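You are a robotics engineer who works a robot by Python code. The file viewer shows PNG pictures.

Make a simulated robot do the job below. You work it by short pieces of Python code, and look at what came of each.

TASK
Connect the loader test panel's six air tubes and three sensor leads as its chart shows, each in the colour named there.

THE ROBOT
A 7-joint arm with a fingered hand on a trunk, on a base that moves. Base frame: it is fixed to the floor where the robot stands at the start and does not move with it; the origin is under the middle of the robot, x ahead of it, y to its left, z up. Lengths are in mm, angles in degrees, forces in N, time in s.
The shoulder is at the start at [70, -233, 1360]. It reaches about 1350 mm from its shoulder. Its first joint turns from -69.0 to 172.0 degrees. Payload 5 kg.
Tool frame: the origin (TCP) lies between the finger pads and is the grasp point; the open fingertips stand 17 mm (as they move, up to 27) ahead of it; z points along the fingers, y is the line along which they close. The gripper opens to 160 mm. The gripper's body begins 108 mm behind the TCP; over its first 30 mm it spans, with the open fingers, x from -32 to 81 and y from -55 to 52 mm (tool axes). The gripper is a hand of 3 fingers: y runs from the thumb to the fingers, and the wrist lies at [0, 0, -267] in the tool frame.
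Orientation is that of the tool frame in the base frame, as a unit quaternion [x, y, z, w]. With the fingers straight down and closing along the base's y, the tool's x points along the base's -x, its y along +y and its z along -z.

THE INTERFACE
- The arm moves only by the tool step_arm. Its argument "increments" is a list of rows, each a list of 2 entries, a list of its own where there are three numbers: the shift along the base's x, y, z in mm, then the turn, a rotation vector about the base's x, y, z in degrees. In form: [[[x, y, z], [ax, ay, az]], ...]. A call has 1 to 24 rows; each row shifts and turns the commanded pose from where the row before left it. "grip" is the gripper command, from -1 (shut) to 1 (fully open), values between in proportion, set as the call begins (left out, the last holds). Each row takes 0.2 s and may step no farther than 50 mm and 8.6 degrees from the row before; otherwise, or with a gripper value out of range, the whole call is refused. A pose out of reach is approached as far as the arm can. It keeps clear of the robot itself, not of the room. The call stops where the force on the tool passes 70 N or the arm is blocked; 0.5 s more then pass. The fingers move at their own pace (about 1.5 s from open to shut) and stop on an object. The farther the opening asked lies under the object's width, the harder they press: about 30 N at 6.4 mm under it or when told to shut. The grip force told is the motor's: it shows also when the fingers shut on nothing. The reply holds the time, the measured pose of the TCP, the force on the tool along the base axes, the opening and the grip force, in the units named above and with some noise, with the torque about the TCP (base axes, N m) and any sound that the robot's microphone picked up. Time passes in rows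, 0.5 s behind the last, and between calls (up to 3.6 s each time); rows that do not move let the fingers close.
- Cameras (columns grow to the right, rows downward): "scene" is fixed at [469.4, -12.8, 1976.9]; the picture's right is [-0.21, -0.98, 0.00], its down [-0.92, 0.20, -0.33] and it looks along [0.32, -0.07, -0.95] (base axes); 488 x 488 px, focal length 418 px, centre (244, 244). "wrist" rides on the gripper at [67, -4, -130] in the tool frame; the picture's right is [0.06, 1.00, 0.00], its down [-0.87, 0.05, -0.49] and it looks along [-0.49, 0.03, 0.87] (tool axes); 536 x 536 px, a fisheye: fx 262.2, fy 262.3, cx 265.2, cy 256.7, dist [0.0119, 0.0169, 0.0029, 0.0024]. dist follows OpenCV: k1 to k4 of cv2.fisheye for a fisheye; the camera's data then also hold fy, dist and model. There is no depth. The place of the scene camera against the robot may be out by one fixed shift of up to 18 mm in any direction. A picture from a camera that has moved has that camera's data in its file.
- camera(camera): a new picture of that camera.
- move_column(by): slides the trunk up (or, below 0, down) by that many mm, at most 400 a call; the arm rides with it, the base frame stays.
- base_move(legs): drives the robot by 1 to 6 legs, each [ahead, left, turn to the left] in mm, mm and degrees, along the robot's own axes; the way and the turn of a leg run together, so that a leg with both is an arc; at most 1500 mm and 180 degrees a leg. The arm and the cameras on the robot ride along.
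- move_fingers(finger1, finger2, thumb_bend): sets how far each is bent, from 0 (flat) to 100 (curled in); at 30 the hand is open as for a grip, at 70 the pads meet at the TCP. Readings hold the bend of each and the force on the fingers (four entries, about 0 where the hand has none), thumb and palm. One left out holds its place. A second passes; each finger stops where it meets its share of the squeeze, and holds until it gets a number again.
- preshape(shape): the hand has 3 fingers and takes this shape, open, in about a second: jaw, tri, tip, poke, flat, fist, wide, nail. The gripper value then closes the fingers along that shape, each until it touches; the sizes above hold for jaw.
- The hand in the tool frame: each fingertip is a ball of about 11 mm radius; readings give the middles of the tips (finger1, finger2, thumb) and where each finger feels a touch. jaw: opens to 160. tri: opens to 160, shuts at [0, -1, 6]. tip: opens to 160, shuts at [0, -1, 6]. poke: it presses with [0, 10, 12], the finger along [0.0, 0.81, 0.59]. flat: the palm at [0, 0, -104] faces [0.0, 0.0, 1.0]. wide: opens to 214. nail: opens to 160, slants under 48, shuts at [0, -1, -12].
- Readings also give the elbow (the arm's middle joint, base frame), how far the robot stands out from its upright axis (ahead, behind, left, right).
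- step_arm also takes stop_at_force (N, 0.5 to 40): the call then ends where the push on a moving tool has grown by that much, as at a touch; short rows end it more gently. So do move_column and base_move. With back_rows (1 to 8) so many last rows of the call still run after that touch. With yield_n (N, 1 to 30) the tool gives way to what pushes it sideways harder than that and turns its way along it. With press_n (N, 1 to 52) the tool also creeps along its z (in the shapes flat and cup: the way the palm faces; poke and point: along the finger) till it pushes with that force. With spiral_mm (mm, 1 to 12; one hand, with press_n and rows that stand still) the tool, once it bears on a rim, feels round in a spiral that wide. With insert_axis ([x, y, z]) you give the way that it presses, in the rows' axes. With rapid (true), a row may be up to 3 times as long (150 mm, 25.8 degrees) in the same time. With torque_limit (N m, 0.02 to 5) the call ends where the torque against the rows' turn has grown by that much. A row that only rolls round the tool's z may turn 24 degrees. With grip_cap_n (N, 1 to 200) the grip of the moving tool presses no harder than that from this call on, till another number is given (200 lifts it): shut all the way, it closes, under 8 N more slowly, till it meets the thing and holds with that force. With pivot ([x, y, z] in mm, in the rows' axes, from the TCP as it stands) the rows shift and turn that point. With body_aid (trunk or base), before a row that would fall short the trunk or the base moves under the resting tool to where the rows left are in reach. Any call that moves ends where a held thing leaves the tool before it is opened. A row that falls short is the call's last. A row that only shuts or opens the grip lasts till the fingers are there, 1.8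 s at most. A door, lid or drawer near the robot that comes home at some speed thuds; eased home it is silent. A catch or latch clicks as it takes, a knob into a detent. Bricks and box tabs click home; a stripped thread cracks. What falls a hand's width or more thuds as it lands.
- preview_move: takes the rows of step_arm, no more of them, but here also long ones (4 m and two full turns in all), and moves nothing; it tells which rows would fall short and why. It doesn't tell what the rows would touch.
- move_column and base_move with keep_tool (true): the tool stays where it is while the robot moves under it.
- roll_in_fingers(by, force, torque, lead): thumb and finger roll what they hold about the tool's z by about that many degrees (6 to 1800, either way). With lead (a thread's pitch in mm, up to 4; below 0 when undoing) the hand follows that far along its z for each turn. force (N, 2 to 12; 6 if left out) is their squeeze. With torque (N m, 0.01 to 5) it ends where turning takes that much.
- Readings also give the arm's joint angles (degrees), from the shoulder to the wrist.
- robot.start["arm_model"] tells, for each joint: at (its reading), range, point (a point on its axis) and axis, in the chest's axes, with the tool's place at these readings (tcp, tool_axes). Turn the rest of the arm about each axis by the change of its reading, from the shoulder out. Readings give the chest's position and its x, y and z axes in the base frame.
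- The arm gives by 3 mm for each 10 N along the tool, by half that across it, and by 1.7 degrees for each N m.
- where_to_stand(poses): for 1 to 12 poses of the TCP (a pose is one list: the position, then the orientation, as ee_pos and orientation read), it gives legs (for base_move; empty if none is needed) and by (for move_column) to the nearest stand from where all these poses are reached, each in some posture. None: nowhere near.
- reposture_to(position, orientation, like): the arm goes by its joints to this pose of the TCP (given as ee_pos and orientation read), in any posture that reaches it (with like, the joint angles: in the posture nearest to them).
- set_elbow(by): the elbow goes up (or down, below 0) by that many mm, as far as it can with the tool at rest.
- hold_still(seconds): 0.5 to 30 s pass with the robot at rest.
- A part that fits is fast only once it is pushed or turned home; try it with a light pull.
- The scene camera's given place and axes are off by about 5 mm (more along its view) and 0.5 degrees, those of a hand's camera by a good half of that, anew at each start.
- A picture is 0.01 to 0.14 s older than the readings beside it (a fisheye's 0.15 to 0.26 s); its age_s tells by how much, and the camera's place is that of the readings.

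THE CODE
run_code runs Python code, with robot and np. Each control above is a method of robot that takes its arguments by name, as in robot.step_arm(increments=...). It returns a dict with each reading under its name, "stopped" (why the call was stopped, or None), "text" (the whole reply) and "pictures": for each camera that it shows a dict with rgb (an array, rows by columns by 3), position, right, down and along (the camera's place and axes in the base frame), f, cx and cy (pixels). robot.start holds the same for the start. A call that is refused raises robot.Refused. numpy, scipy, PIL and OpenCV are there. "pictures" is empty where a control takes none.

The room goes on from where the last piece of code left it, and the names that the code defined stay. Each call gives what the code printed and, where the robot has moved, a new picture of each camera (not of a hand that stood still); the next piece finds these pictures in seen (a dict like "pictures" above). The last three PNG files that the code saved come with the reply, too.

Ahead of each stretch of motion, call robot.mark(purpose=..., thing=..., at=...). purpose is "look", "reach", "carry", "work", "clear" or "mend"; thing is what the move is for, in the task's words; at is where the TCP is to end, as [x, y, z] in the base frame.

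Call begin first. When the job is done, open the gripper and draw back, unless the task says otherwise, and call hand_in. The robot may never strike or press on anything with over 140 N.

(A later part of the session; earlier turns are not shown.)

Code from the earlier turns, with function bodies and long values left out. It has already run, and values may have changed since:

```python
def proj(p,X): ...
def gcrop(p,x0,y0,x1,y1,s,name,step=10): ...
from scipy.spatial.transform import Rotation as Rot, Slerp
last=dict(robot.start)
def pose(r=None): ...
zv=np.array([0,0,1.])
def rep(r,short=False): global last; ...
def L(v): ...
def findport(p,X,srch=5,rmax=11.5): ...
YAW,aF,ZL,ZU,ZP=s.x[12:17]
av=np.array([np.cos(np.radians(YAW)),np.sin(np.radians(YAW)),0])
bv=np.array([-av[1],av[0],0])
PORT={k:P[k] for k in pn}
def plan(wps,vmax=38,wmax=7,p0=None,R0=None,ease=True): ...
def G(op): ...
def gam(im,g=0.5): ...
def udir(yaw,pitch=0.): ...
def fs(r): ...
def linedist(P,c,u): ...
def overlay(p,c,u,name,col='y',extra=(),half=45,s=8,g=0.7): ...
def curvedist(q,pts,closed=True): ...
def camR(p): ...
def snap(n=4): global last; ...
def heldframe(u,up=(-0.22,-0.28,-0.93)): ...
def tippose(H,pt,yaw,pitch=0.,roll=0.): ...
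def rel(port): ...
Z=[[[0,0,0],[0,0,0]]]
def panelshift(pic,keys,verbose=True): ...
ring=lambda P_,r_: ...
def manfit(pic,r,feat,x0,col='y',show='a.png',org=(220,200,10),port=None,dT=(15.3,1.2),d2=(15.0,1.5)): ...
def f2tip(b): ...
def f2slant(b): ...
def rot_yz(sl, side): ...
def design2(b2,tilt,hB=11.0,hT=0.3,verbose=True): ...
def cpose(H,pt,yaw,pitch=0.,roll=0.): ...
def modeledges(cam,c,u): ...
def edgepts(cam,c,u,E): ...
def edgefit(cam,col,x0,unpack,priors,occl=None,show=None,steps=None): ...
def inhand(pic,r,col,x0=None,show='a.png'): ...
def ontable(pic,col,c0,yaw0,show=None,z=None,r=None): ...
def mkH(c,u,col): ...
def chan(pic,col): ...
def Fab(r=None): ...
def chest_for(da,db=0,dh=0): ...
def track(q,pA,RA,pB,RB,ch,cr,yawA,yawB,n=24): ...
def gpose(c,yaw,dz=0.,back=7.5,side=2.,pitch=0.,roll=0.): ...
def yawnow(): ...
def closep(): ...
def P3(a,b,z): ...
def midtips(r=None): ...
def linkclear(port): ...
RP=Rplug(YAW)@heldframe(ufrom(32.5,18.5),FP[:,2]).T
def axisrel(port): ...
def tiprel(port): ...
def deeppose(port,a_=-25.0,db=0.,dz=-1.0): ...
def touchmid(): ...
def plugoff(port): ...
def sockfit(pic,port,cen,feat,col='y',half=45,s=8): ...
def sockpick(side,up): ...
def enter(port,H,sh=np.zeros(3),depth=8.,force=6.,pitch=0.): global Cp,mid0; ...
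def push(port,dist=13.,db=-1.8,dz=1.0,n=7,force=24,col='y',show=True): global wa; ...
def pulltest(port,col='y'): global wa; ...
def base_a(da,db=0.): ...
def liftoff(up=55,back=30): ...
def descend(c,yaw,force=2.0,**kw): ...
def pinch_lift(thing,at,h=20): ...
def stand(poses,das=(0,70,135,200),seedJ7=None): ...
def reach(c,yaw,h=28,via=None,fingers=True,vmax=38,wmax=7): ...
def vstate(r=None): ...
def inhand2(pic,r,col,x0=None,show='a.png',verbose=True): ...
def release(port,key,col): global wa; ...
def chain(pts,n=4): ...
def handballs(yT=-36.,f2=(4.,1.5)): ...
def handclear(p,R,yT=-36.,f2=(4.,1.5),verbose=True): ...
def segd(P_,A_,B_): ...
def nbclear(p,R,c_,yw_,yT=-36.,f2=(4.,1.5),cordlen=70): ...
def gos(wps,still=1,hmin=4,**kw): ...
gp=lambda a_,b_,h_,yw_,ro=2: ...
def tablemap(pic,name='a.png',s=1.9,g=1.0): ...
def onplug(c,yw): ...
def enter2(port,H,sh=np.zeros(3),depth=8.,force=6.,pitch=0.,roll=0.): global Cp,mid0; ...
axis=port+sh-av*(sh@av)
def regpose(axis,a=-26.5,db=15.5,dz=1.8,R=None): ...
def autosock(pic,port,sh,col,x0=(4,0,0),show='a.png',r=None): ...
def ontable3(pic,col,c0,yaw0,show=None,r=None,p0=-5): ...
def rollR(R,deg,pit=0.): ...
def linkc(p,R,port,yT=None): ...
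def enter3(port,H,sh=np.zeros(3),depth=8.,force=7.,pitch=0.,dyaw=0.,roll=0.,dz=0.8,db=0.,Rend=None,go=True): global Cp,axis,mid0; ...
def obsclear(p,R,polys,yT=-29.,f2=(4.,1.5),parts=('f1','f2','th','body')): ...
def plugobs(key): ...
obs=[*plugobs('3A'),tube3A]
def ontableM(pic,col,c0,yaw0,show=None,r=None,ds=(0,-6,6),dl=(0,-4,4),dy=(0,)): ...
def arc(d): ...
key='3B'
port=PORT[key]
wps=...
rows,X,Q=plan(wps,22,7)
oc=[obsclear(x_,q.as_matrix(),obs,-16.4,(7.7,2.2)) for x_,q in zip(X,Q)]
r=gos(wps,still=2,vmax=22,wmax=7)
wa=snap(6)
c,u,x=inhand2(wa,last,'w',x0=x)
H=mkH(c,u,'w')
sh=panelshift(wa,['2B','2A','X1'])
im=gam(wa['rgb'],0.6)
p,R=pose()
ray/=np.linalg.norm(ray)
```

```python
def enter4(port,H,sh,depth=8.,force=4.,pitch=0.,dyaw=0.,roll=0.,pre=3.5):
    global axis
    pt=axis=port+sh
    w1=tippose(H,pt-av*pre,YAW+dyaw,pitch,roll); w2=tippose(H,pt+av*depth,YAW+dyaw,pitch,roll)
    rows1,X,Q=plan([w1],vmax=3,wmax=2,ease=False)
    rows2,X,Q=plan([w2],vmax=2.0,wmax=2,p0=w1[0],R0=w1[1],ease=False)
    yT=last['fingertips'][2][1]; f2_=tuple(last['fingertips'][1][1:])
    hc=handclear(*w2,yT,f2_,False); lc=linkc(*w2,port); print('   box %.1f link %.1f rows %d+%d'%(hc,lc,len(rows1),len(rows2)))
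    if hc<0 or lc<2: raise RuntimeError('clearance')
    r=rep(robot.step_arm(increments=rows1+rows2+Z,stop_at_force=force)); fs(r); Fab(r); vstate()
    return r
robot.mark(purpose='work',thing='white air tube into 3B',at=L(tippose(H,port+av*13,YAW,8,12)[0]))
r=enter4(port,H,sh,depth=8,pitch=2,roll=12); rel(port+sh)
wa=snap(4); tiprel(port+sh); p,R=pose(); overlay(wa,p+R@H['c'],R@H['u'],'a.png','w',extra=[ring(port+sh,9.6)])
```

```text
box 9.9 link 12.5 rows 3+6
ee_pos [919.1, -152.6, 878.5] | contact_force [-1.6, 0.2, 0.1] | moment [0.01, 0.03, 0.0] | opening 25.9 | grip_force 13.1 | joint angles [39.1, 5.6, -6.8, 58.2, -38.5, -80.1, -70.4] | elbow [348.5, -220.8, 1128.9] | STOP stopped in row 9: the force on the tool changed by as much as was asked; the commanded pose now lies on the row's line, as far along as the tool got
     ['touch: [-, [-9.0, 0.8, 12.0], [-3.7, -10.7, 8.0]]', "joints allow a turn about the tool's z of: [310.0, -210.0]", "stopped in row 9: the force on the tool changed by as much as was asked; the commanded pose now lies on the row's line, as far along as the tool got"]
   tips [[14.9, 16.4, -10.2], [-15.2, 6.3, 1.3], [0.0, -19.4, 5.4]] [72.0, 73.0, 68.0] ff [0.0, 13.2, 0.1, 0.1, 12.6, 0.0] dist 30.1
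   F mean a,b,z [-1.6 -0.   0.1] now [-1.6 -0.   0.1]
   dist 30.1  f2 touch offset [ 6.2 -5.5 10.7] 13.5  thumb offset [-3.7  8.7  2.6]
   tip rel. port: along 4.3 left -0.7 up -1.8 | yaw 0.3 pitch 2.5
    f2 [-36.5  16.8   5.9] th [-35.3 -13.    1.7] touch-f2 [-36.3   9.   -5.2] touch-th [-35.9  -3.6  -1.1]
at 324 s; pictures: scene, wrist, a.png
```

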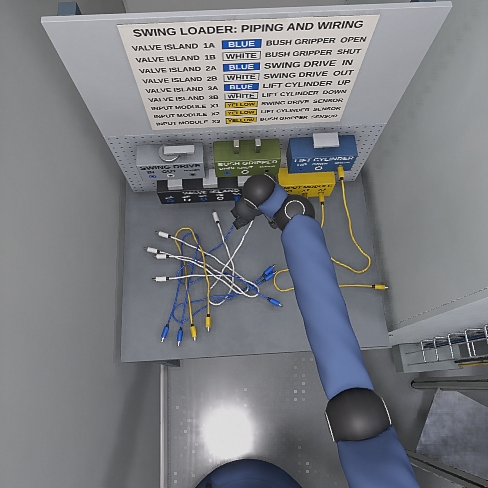

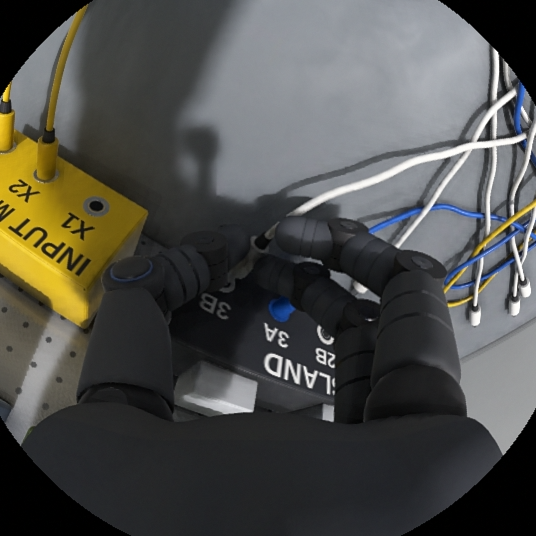

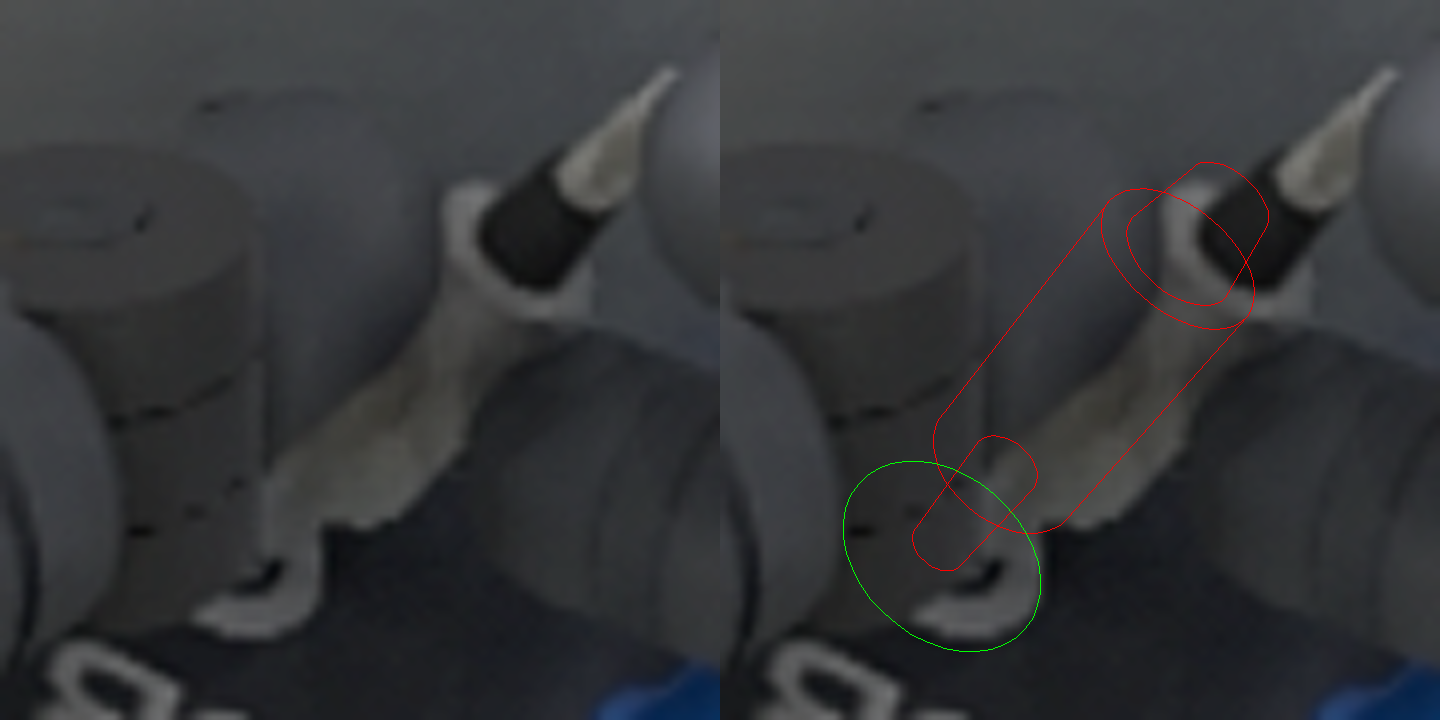

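```python
wa=snap(8); r=rep(robot.hold_still(seconds=0.5)) if False else last
c,u,x=inhand2(wa,last,'w',x0=x+[0,4,0,2,0]); H=mkH(c,u,'w')
sh=panelshift(wa,['2B','2A','X1']); rel(port+sh)
p,R=pose(); overlay(wa,p+R@H['c'],R@H['u'],'c.png','w',extra=[ring(port+sh,9.6),ring(port+sh,3.2)])
im=gam(wa['rgb'],0.5); gcrop(im,205,245,255,300,18,'b.png',5)
```

```text
inhand c [-12.76  -8.59  11.86] phi,tilt [31.2  12.06] sd [0.79 0.14 1.31 0.52 0.96] dT 16.7 d2 16.7 dM 0.3 s_T -20.3 s_2 -21.5 tip [-36.01 -22.67  17.67] {'boot': 17, 'front': 6, 'back': 3, 'sil': 6} rms 0.20
   panel shift a,b,z [0.33 0.53 0.08] sd [0.78 0.54 0.75] ['X1'] cost 0.1
   tip rel. port: along 0.5 left 3.5 up -1.3 | yaw -0.2 pitch 2.4
at 324 s; pictures: a.png, c.png, b.png
```

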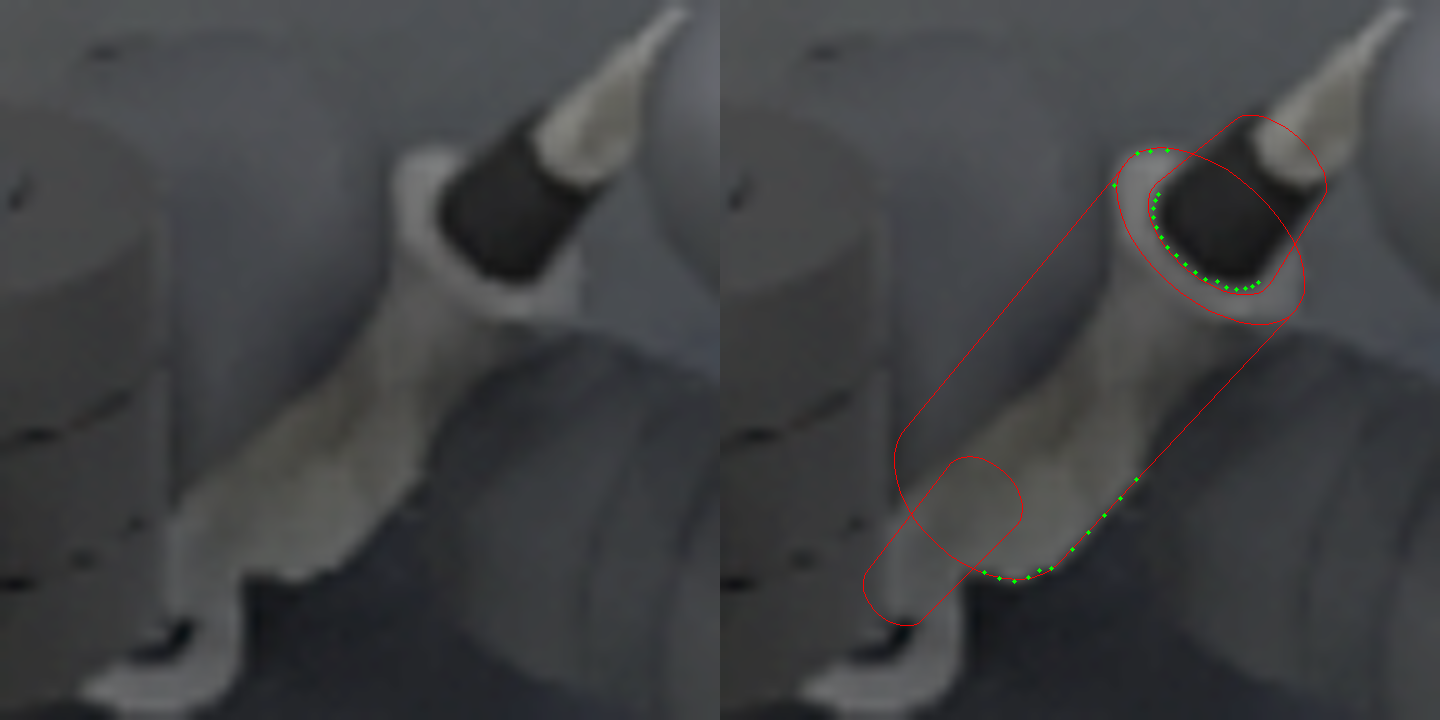

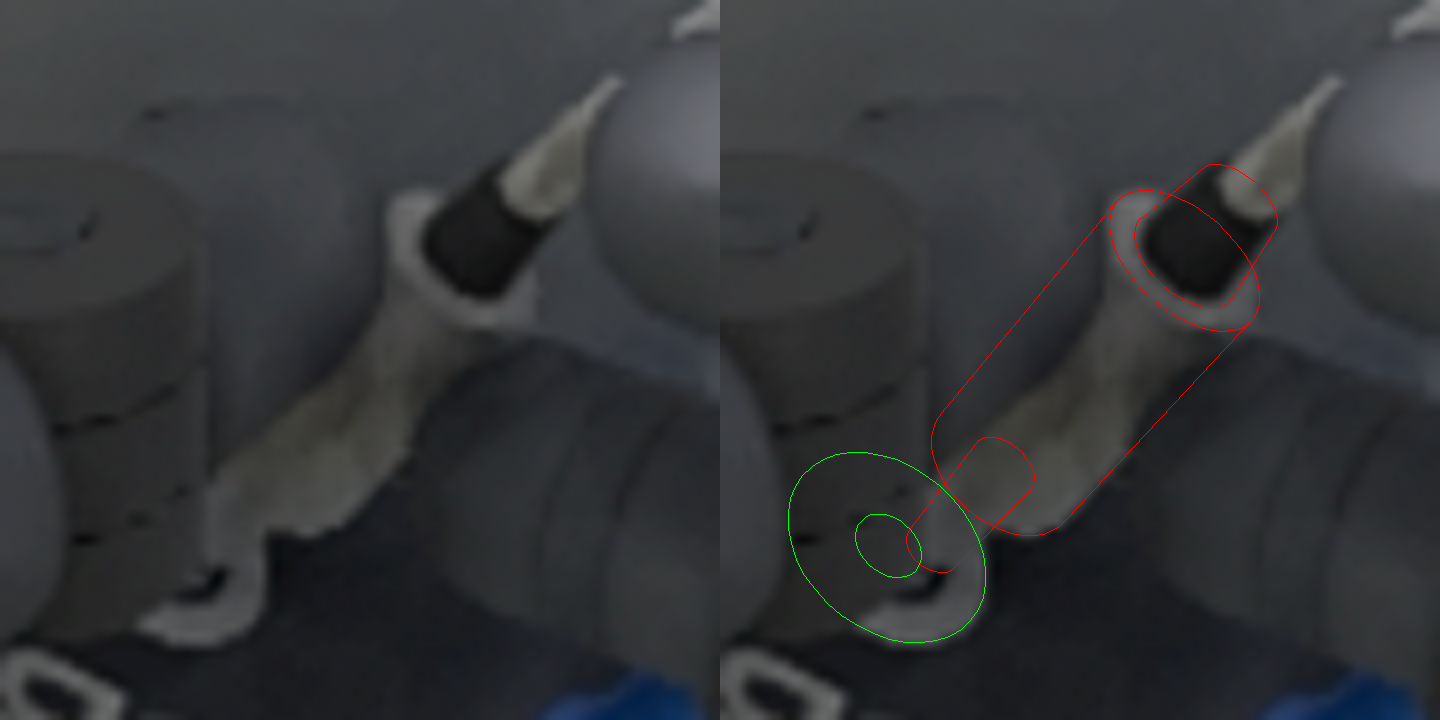

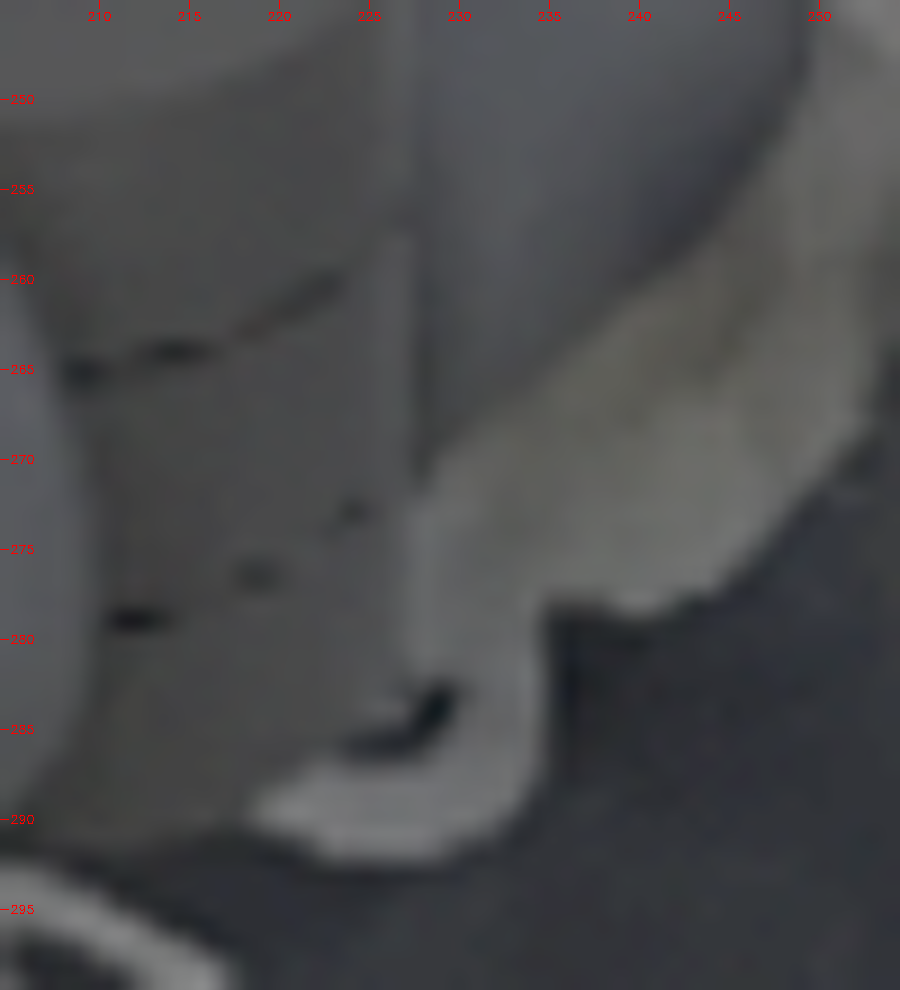

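```python
r=enter4(port,H,sh,depth=8,pitch=2.4,roll=12,pre=1.8); rel(port+sh)
wa=snap(4); tiprel(port+sh); c,u,x=inhand2(wa,last,'w',x0=x); H=mkH(c,u,'w'); rel(port+sh)
p,R=pose(); overlay(wa,p+R@H['c'],R@H['u'],'c.png','w',extra=[ring(port+sh,9.6),ring(port+sh,3.2)])
```

```text
box 9.8 link 11.3 rows 2+5
ee_pos [922.7, -155.9, 881.4] | contact_force [3.0, -0.5, -0.1] | moment [0.01, -0.01, 0.0] | opening 26.0 | grip_force 13.3 | joint angles [39.7, 5.9, -7.2, 57.5, -38.4, -79.9, -70.5] | elbow [353.0, -223.0, 1136.4] | STOP stopped in row 8: the force on the tool changed by as much as was asked; the commanded pose now lies on the row's line, as far along as the tool got
     ['touch: [-, [-8.6, 0.7, 11.4], [-3.7, -11.0, 8.0]]', "joints allow a turn about the tool's z of: [360.0, -210.0]", "stopped in row 8: the force on the tool changed by as much as was asked; the commanded pose now lies on the row's line, as far along as the tool got"]
   tips [[14.9, 16.4, -10.2], [-15.7, 5.4, 0.2], [0.0, -19.4, 5.4]] [72.0, 73.0, 68.0] ff [0.0, 13.5, 0.0, 0.1, 12.9, 0.1] dist 29.8
   F mean a,b,z [ 3.  -0.1 -0.1] now [ 3.  -0.1 -0.1]
   dist 29.8  f2 touch offset [ 7.1 -4.7 11.2] 14.1  thumb offset [-3.7  8.4  2.6]
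   tip rel. port: along 6.6 left 0.6 up 0.9 | yaw -0.1 pitch 2.4
    f2 [-28.1  12.8   8.3] th [-27.4 -16.5   3. ] touch-f2 [-28.8   5.2  -3.5] touch-th [-27.9  -7.4   0.2]
inhand c [-12.81  -9.06  10.91] phi,tilt [31.13  8.71] sd [0.6  0.33 1.2  0.97 2.53] dT 16.1 d2 17.0 dM 0.1 s_T -20.2 s_2 -20.4 tip [-36.33 -23.26  15.12] {'boot': 15, 'front': 2, 'back': 3, 'sil': 5} rms 0.39
   tip rel. port: along 7.1 left -1.0 up 1.9 | yaw -0.0 pitch 5.8
at 326 s; pictures: scene, wrist, a.png, c.png
```

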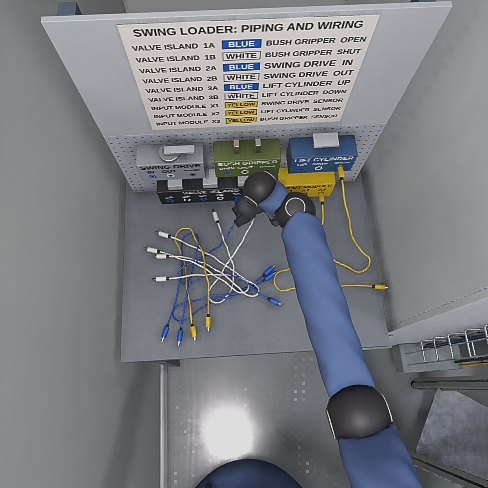

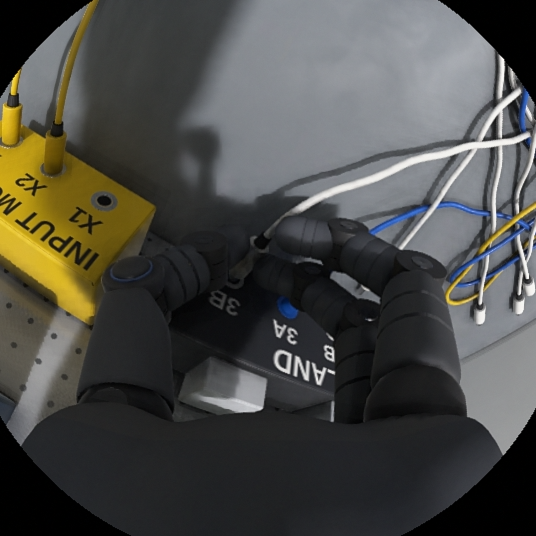

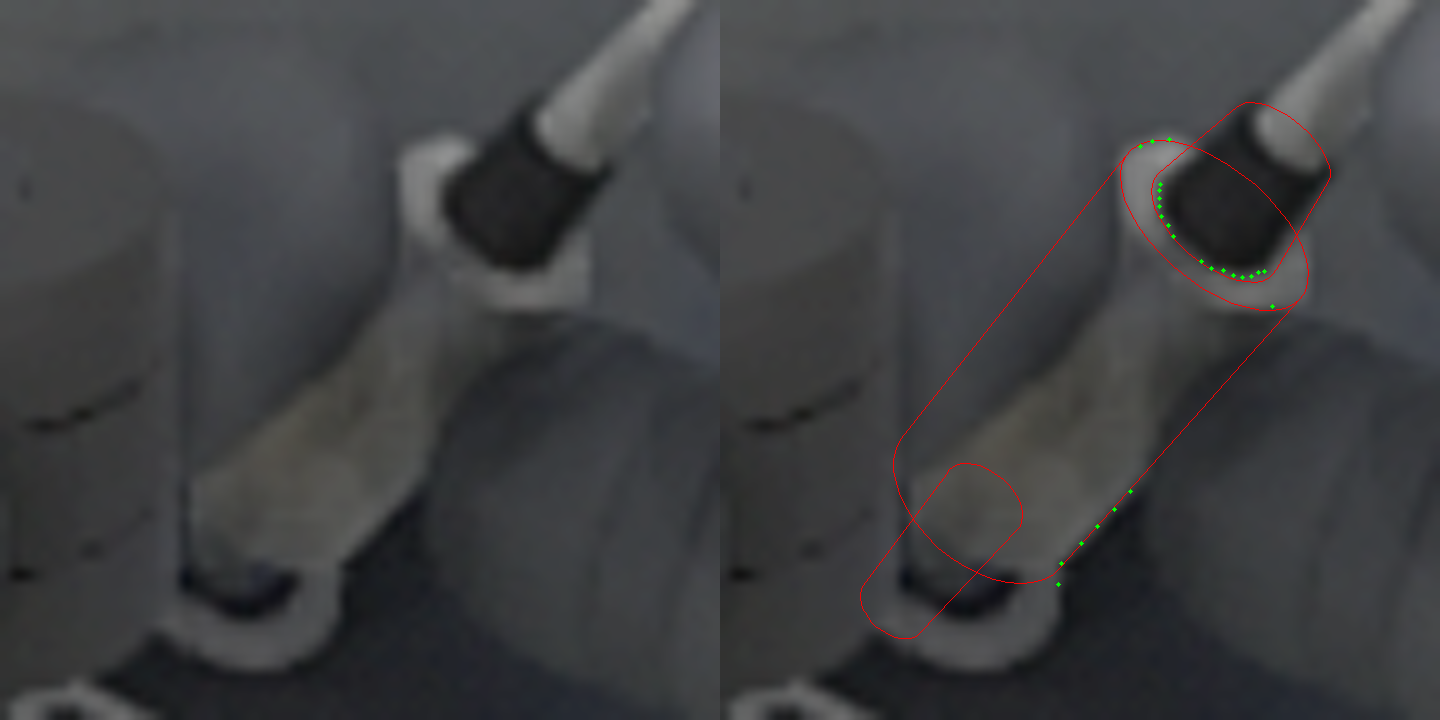

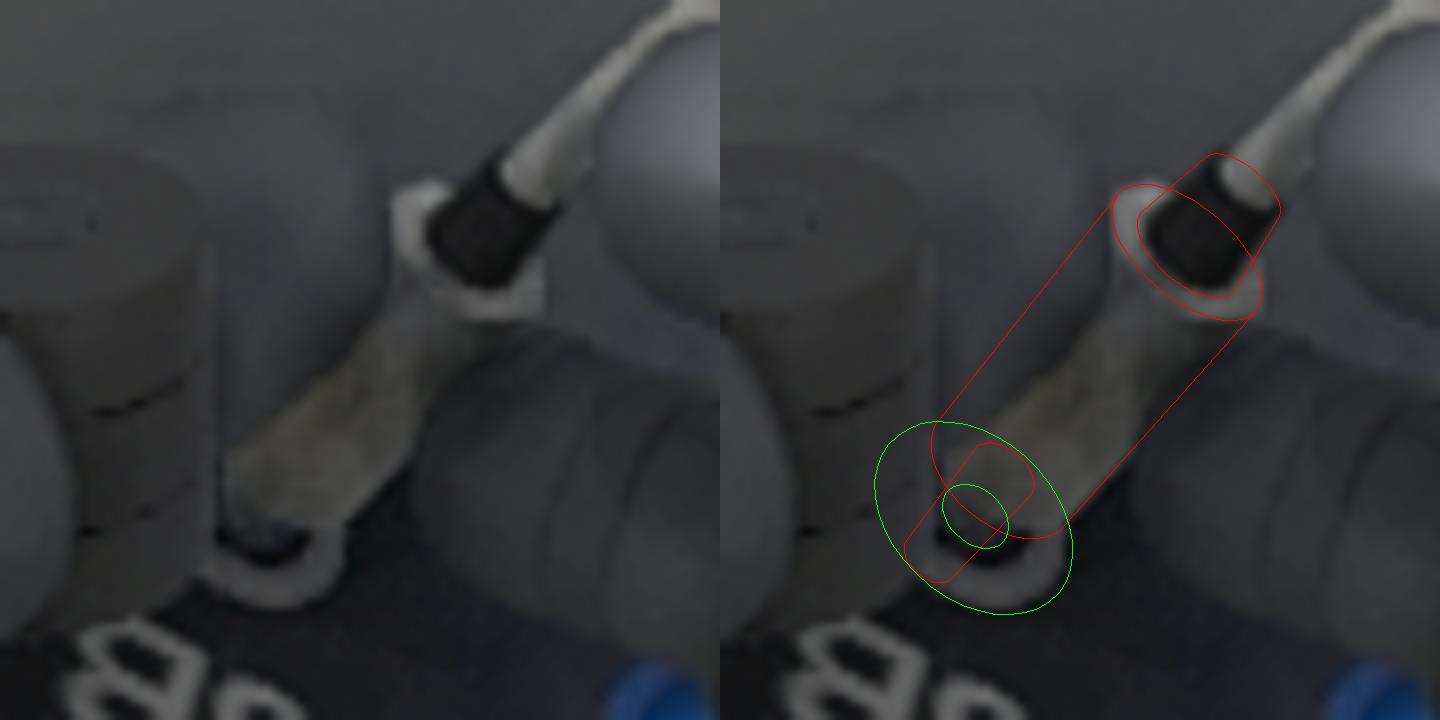

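```python
def rv2(db,dz,roll):
    t=np.radians(roll); return bv*(db*np.cos(t)-dz*np.sin(t))+zv*(db*np.sin(t)+dz*np.cos(t))
def regpose2(axis,a=-27.,roll=0.,db=15.8,dz=1.8):
    R=rollR(RP,roll); return axis+av*a+rv2(db,dz,roll)-R@np.array([-15,-3.3,-4.5]),R
axis=port+sh
own=([axis-av*11,axis-av*30],7.3)
for rl in [12,16,20]:
    pg,Rg=regpose2(axis,-28.5,rl)
    print(rl,'open',obsclear(pg,Rg,obs+[own],-31.4,(11.9,6.)),'closed',obsclear(pg,Rg,obs,-24,(-1.2,-3.4)),'link %.1f'%linkc(pg,Rg,port,-31.4),handclear(pg,Rg,-31.4,(11.9,6),False))
    pe=pg+av*9+rv2(-7,4,rl); print('   end',obsclear(pe,Rg,obs,-20.3,(3.7,-2.6)),'link %.1f'%linkc(pe,Rg,port,-20.3),handclear(pe,Rg,-20.3,(3.7,-2.6),False))
p,R=pose(); print('now open',obsclear(p,R,obs+[own],-31.4,(11.9,6.)),linkc(p,R,port,-31.4))
```

```text
12 open [1.5, -3.7, -4.6, -1.4] closed [9.3, 7.6, 9.7] link 12.7 9.4
   end [9.2, 9.1, 11.3] link 7.3 5.2
16 open [1.7, -3.0, -2.3, -1.4] closed [10.7, 9.7, 11.8] link 12.7 9.8
   end [11.0, 11.6, 13.5] link 7.3 5.8
20 open [1.7, -2.0, -0.5, -1.4] closed [12.2, 11.9, 13.6] link 12.7 10.1
   end [13.0, 14.1, 15.2] link 7.3 6.1
now open [8.0, 5.8, 7.9, 0.8] 8.374381938866925
at 326 s; pictures: none, as the robot has not moved
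```

```python
r=rep(robot.move_fingers(thumb_bend=59,finger2=72)); fs(r); Fab(r)
wa=snap(3); xs=autosock(wa,port,sh,'w',(7,0,3))
yT=last['fingertips'][2][1]; f2n=tuple(last['fingertips'][1][1:])
u_=udir(YAW+xs[1],xs[2]); own=([axis+av*2-u_*(xs[0]+2+4),axis+av*2-u_*(xs[0]+2+23.5)],7.0)
pg,Rg=regpose2(axis,-28.5,18); p,R=pose()
pm=p+(pg-p)*0.3+bv*2.5; Rm=Slerp([0,1],Rot.from_matrix([R,Rg]))(0.3).as_matrix()
rows,X,Q=plan([(pm,Rm),(pg,Rg)],vmax=4.5,wmax=3.5,ease=False)
for x_,q in zip(X,Q): print(obsclear(x_,q.as_matrix(),obs,yT,f2n),obsclear(x_,q.as_matrix(),[own],yT,f2n,('f2',)),obsclear(x_,q.as_matrix(),[own],yT,f2n,('th',)),'link %.1f'%linkc(x_,q.as_matrix(),port))
```

```text
ee_pos [922.2, -155.6, 881.1] | contact_force [-0.7, 0.4, 0.7] | moment [-0.03, 0.02, -0.02] | opening 42.6 | grip_force 0.4 | joint angles [39.8, 5.9, -7.2, 57.5, -38.5, -80.0, -70.5] | elbow [353.0, -223.0, 1136.4]  
     ['mean force: [0.43, 0.29, 0.01]']
   tips [[14.9, 16.4, -10.2], [-15.7, 7.1, 1.4], [-0.2, -37.7, 5.1]] [72.0, 72.0, 57.0] ff [0.1, 0.3, 0.1, 0.0, 0.1, 0.0] dist 47.5
   F mean a,b,z [0.4 0.3 0. ] now [-0.8  0.3  0.7]
   socket fit gap 8.0 yaw 0.3 pitch 4.5 db -1.1 dz 0.1 sd [0.5 0.4 0.8] {'boot': 17, 'front': 10, 'back': 6, 'sil': 21} rms 0.30
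[12.6, 11.5, 13.6] [-0.4] [14.6] link 7.4
[9.3, 8.2, 10.4] [3.1] [9.9] link 8.3
[7.0, 5.7, 7.7] [5.6] [6.1] link 9.6
[5.3, 2.9, 4.8] [7.4] [3.6] link 11.2
at 327 s; pictures: scene, wrist, a.png
```

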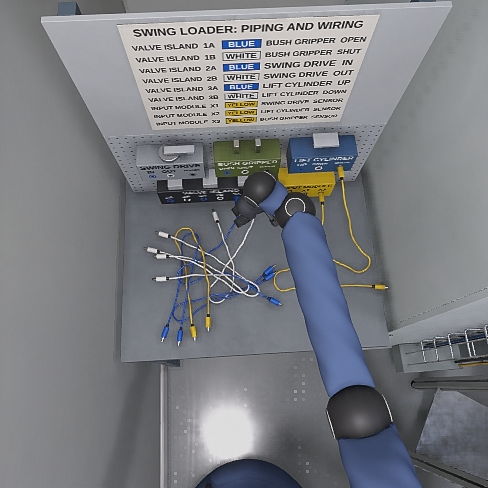

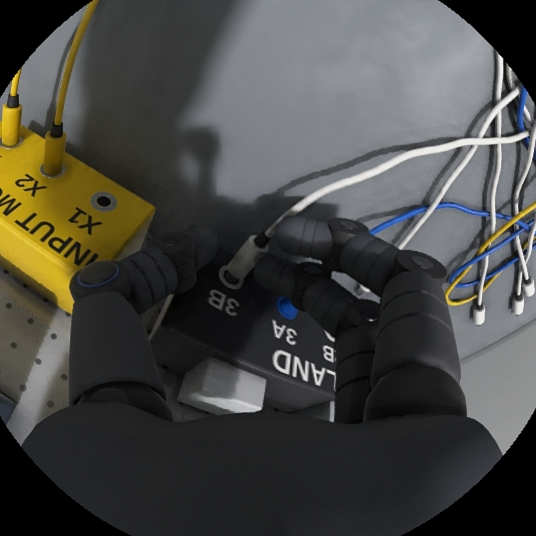

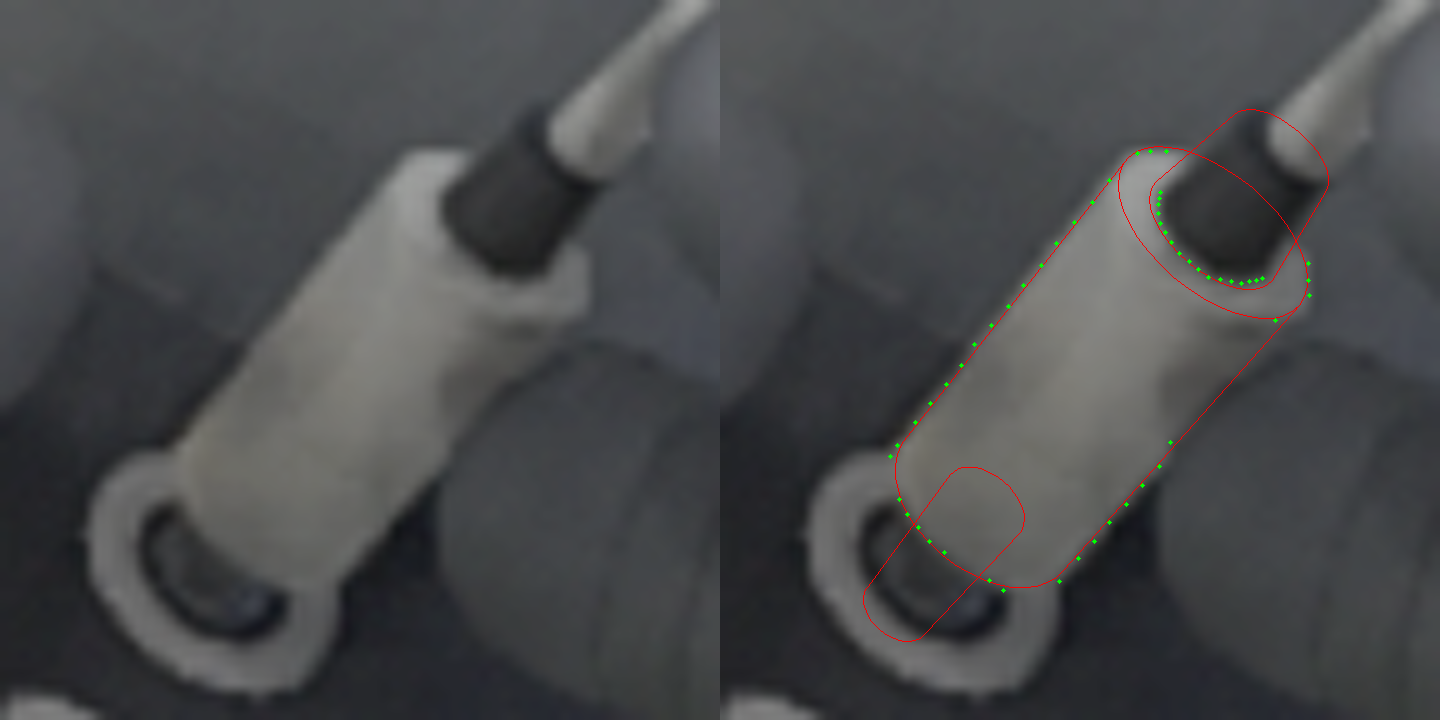

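```python
axis=port+sh-bv*1.0
pg,Rg=regpose2(axis,-29,18)
rows,X,Q=plan([(pm,Rm),(pg,Rg)],vmax=4.5,wmax=3.5,ease=False)
r=rep(robot.step_arm(increments=rows+Z,stop_at_force=4)); fs(r)
assert not r['stopped']
r=rep(robot.move_fingers(thumb_bend=62,finger2=77)); fs(r); Fab(r); tiprel(axis)
r=rep(robot.move_fingers(thumb_bend=65,finger2=80)); fs(r); F=Fab(r); vstate(); tiprel(axis)
wa=snap(3); xs=autosock(wa,port,sh,'w',(8,0,5))
```

```text
ee_pos [920.7, -147.1, 872.1] | contact_force [-1.1, 0.9, -0.7] | moment [-0.03, -0.01, 0.01] | opening 40.1 | grip_force 0.0 | joint angles [36.5, 5.9, -4.2, 60.9, -40.0, -73.9, -70.9] | elbow [330.1, -224.2, 1113.3]  
     ["joints allow a turn about the tool's z of: [210.0, -210.0]"]
   tips [[14.9, 16.4, -10.2], [-15.0, 5.9, 3.6], [-0.3, -34.9, 4.6]] [72.0, 72.0, 59.0] ff [0.0, 0.0, 0.1, 0.0, 0.1, 0.0] dist 43.4
ee_pos [920.1, -146.9, 872.3] | contact_force [1.8, 0.1, 0.2] | moment [-0.01, -0.01, -0.01] | opening 34.5 | grip_force 9.4 | joint angles [36.6, 5.9, -4.2, 60.8, -40.0, -73.8, -70.9] | elbow [330.1, -224.2, 1113.3]  
     ['mean force: [0.41, -0.21, 0.0]', 'touch: [-, [-9.3, -8.3, 4.6], [-5.6, -21.5, 4.4]]']
   tips [[14.9, 16.4, -10.2], [-14.7, -1.7, -4.3], [0.6, -29.1, 5.0]] [72.0, 76.0, 62.0] ff [0.0, 9.8, 0.0, 0.0, 9.3, 0.0] dist 32.7
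   F mean a,b,z [ 0.4 -0.1  0. ] now [1.8 0.4 0.2]
    f2 [-31.6  16.3   7.3] th [-27.  -13.8  -4.6] touch-f2 [-29.8   9.   -2.4] touch-th [-26.1  -4.2  -2.5]
ee_pos [921.9, -149.5, 872.9] | contact_force [2.0, -6.1, 0.6] | moment [0.02, -0.04, -0.18] | opening 30.4 | grip_force 23.5 | joint angles [36.6, 6.0, -4.4, 60.8, -39.7, -73.8, -70.8] | elbow [332.3, -226.8, 1113.0]  
     ['mean force: [2.1, -3.14, 0.37]', 'touch: [-, [-8.7, -2.3, 5.9], [-5.2, -16.7, 6.0]]']
   tips [[14.8, 17.3, -9.0], [-14.5, 2.4, -2.6], [-0.1, -23.1, 6.9]] [71.0, 75.0, 66.0] ff [0.1, 21.5, 0.1, 0.0, 25.3, 0.0] dist 30.8
   F mean a,b,z [ 2.5 -2.8  0.4] now [ 2.9 -5.7  0.6]
   dist 30.8  f2 touch offset [ 5.8 -4.7  8.5] 11.3  thumb offset [-5.1  6.4 -0.9]
    f2 [-31.1  17.6   5.9] th [-26.8 -10.5  -6. ] touch-f2 [-30.7  11.6  -3.7] touch-th [-26.2  -2.5  -3.9]
   socket fit gap 10.1 yaw -6.1 pitch 5.4 db 0.8 dz 0.1 sd [0.7 0.6 0.9] {'boot': 17, 'front': 5, 'back': 4, 'sil': 4} rms 0.17
at 330 s; pictures: scene, wrist, a.png
```

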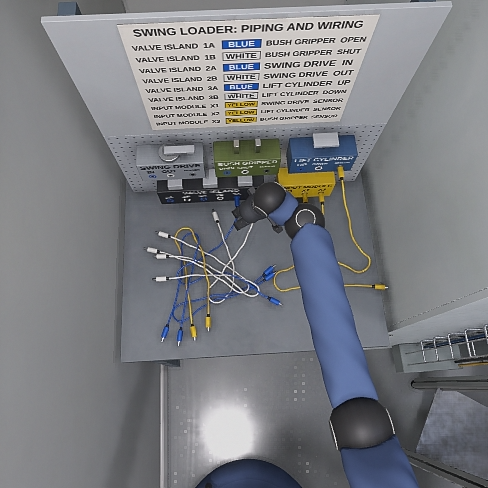

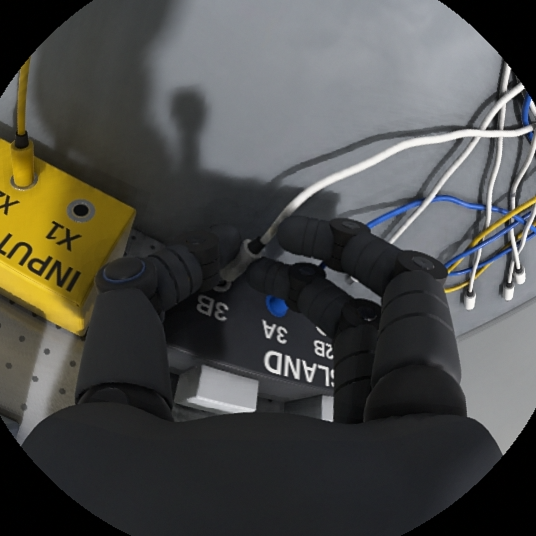

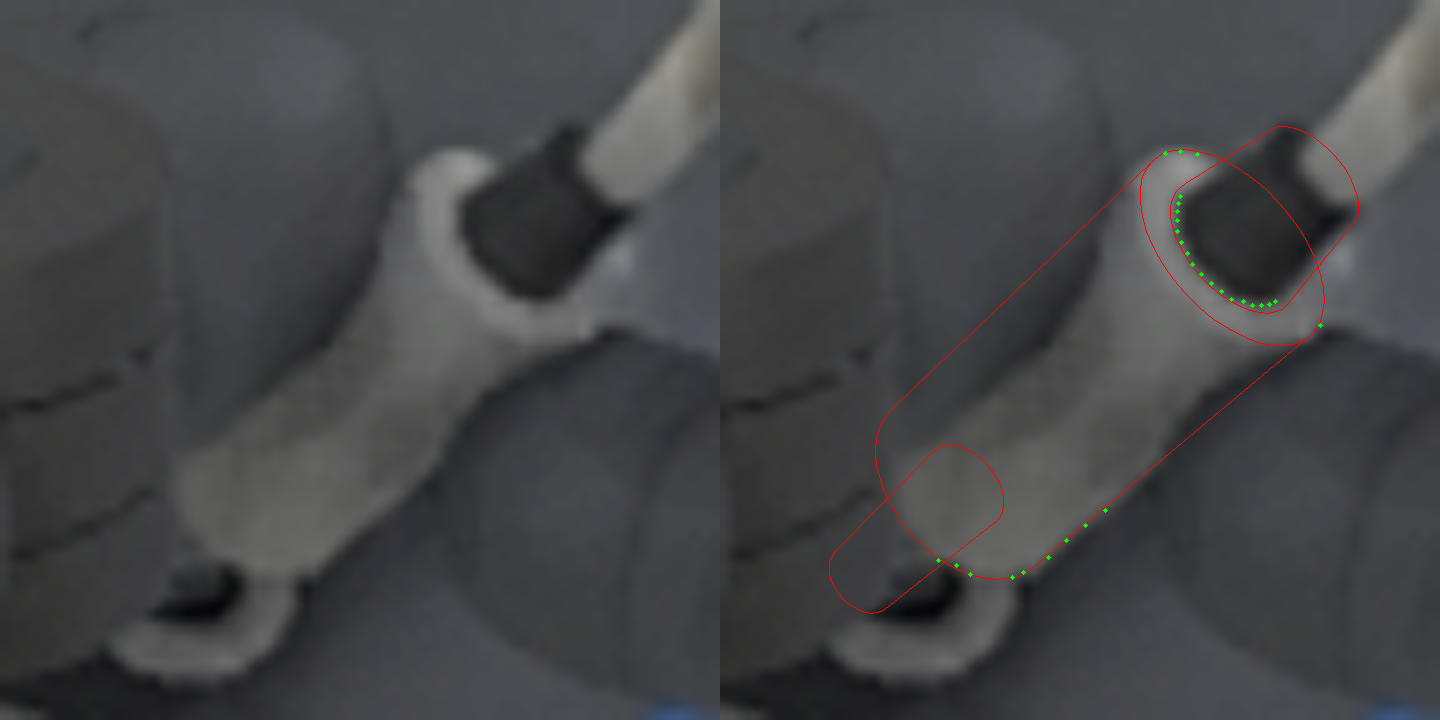

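```python
r=rep(robot.step_arm(increments=[[L(av*0.5-bv*2.5+zv*0.8),[0,0,0]],[L(av*1.2-bv*2.5+zv*0.8),[0,0,0]],[L(av*2-bv*1.8+zv*0.8),[0,0,0]],[L(av*2-bv*1.0+zv*0.6),[0,0,0]]]+Z*2)); fs(r); F=Fab(r); vstate(); 
wa=snap(3); tiprel(axis); xs=autosock(wa,port,sh,'w',(7,0,3))
```

```text
ee_pos [923.9, -154.4, 874.8] | contact_force [-3.1, 0.6, -0.8] | moment [0.02, 0.04, 0.01] | opening 28.3 | grip_force 20.9 | joint angles [37.1, 6.2, -3.7, 60.1, -40.4, -73.7, -71.1] | elbow [336.5, -229.4, 1118.1]  
     ['mean force: [-3.78, 1.16, -1.01]', 'touch: [-, [-10.6, -0.6, 4.3], [-5.1, -12.6, 6.7]]', "joints allow a turn about the tool's z of: [220.0, -210.0]"]
   tips [[14.8, 17.3, -9.0], [-15.0, 4.1, -1.6], [-0.3, -20.0, 5.0]] [71.0, 74.0, 66.0] ff [0.1, 21.6, 0.0, 0.0, 19.8, 0.1] dist 29.0
   F mean a,b,z [-3.9  0.6 -1. ] now [-3.2  0.1 -0.8]
   dist 29.0  f2 touch offset [ 4.4 -4.7  5.9] 8.7  thumb offset [-4.8  7.4  1.7]
    f2 [-28.9  14.6   5.4] th [-26.3 -12.7  -3.9] touch-f2 [-28.1   9.   -1.2] touch-th [-25.7  -3.8  -4.5]
   socket fit gap 7.5 yaw -3.1 pitch 5.2 db 0.3 dz 0.0 sd [0.6 0.6 1. ] {'boot': 17, 'front': 4, 'back': 4, 'sil': 7} rms 0.37
at 331 s; pictures: scene, wrist, a.png
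```

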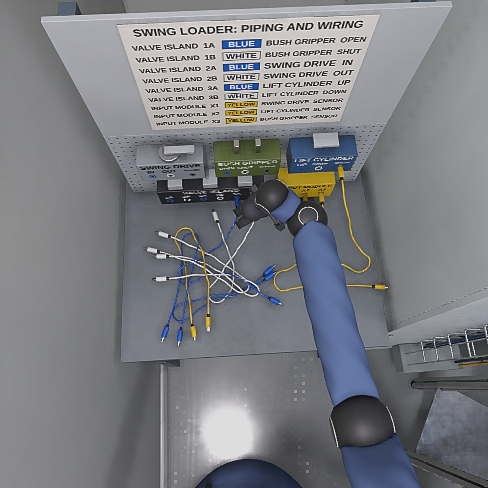

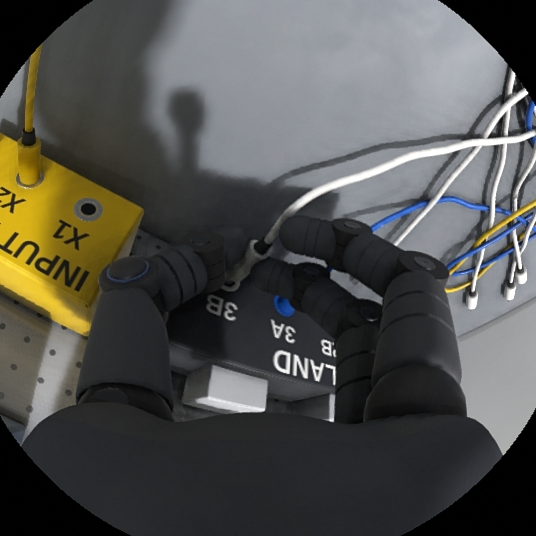

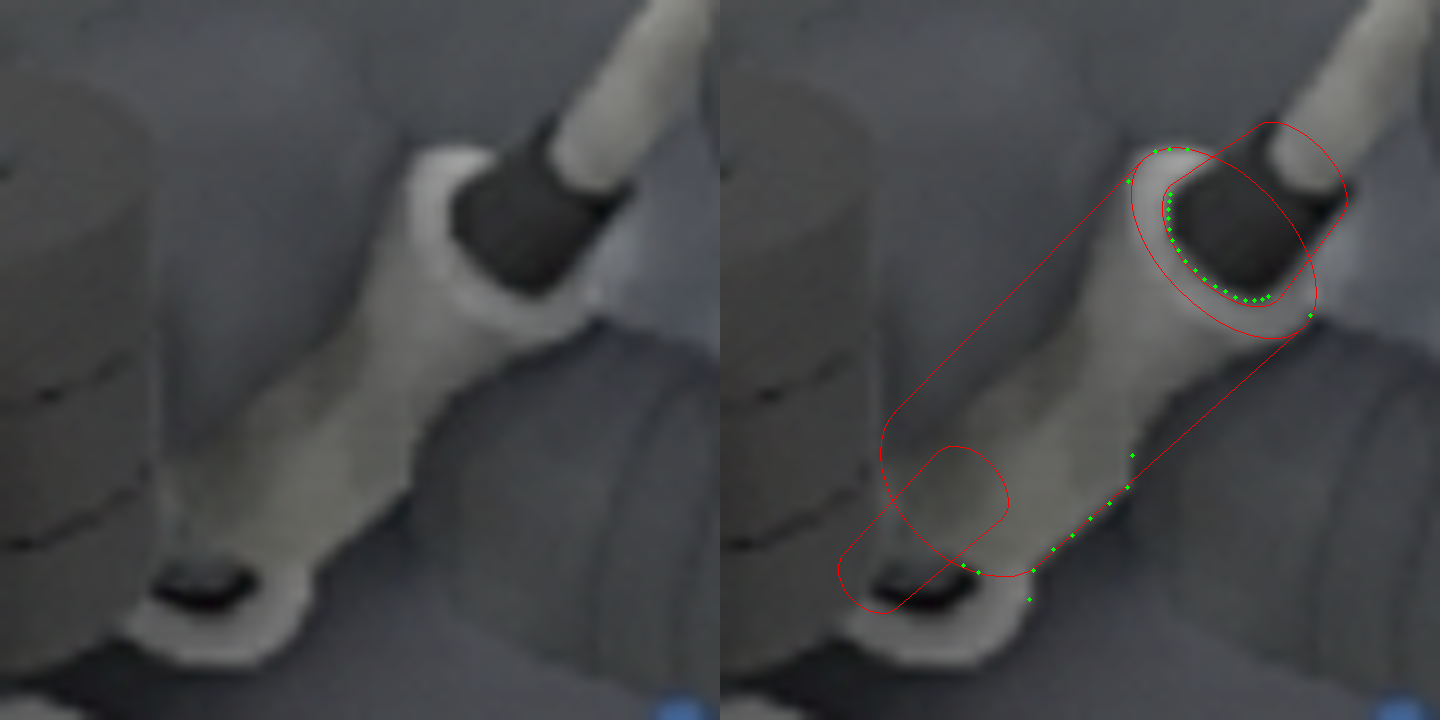

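```python
ok=push(port,dist=13.,db=-3.2,dz=1.2,col='w',force=20,show=False); print(ok); vstate()
wa=snap(3); xs=autosock(wa,port,sh,'w',(1,0,3))
```

```text
ee_pos [932.3, -159.4, 876.3] | contact_force [-18.4, 1.6, 0.9] | moment [0.02, 0.1, -0.02] | opening 27.3 | grip_force 23.3 | joint angles [38.6, 6.5, -4.3, 57.5, -40.0, -72.8, -71.5] | elbow [346.7, -232.4, 1127.7]  
     ['mean force: [-16.52, 2.36, 0.29]', 'touch: [-, [-10.8, 1.4, 2.2], [-4.0, -10.9, 4.8]]', "joints allow a turn about the tool's z of: [360.0, -210.0]", 'heard: snap']
   tips [[14.5, 19.1, -8.9], [-15.6, 6.6, -0.7], [0.3, -18.4, 5.0]] [70.0, 73.0, 67.0] ff [0.0, 24.2, 0.0, 0.1, 22.9, 0.0] dist 30.2
   F mean a,b,z [-16.7  -0.1   0.3] now [-18.4  -1.1   0.9]
    f2 [-18.7  14.7   6.8] th [-16.9 -14.1  -2. ] touch-f2 [-19.    8.2   2.9] touch-th [-17.4  -5.5  -1. ]
   link 3.6
True
   dist 30.2  f2 touch offset [ 4.8 -5.2  2.9] 7.6  thumb offset [-4.3  7.5 -0.2]
   socket fit gap 2.7 yaw 0.5 pitch 6.8 db -0.0 dz 6.4 sd [1.  0.7 1. ] {'boot': 17, 'front': 10, 'back': 3, 'sil': 3} rms 0.30
at 334 s; pictures: scene, wrist, a.png
```

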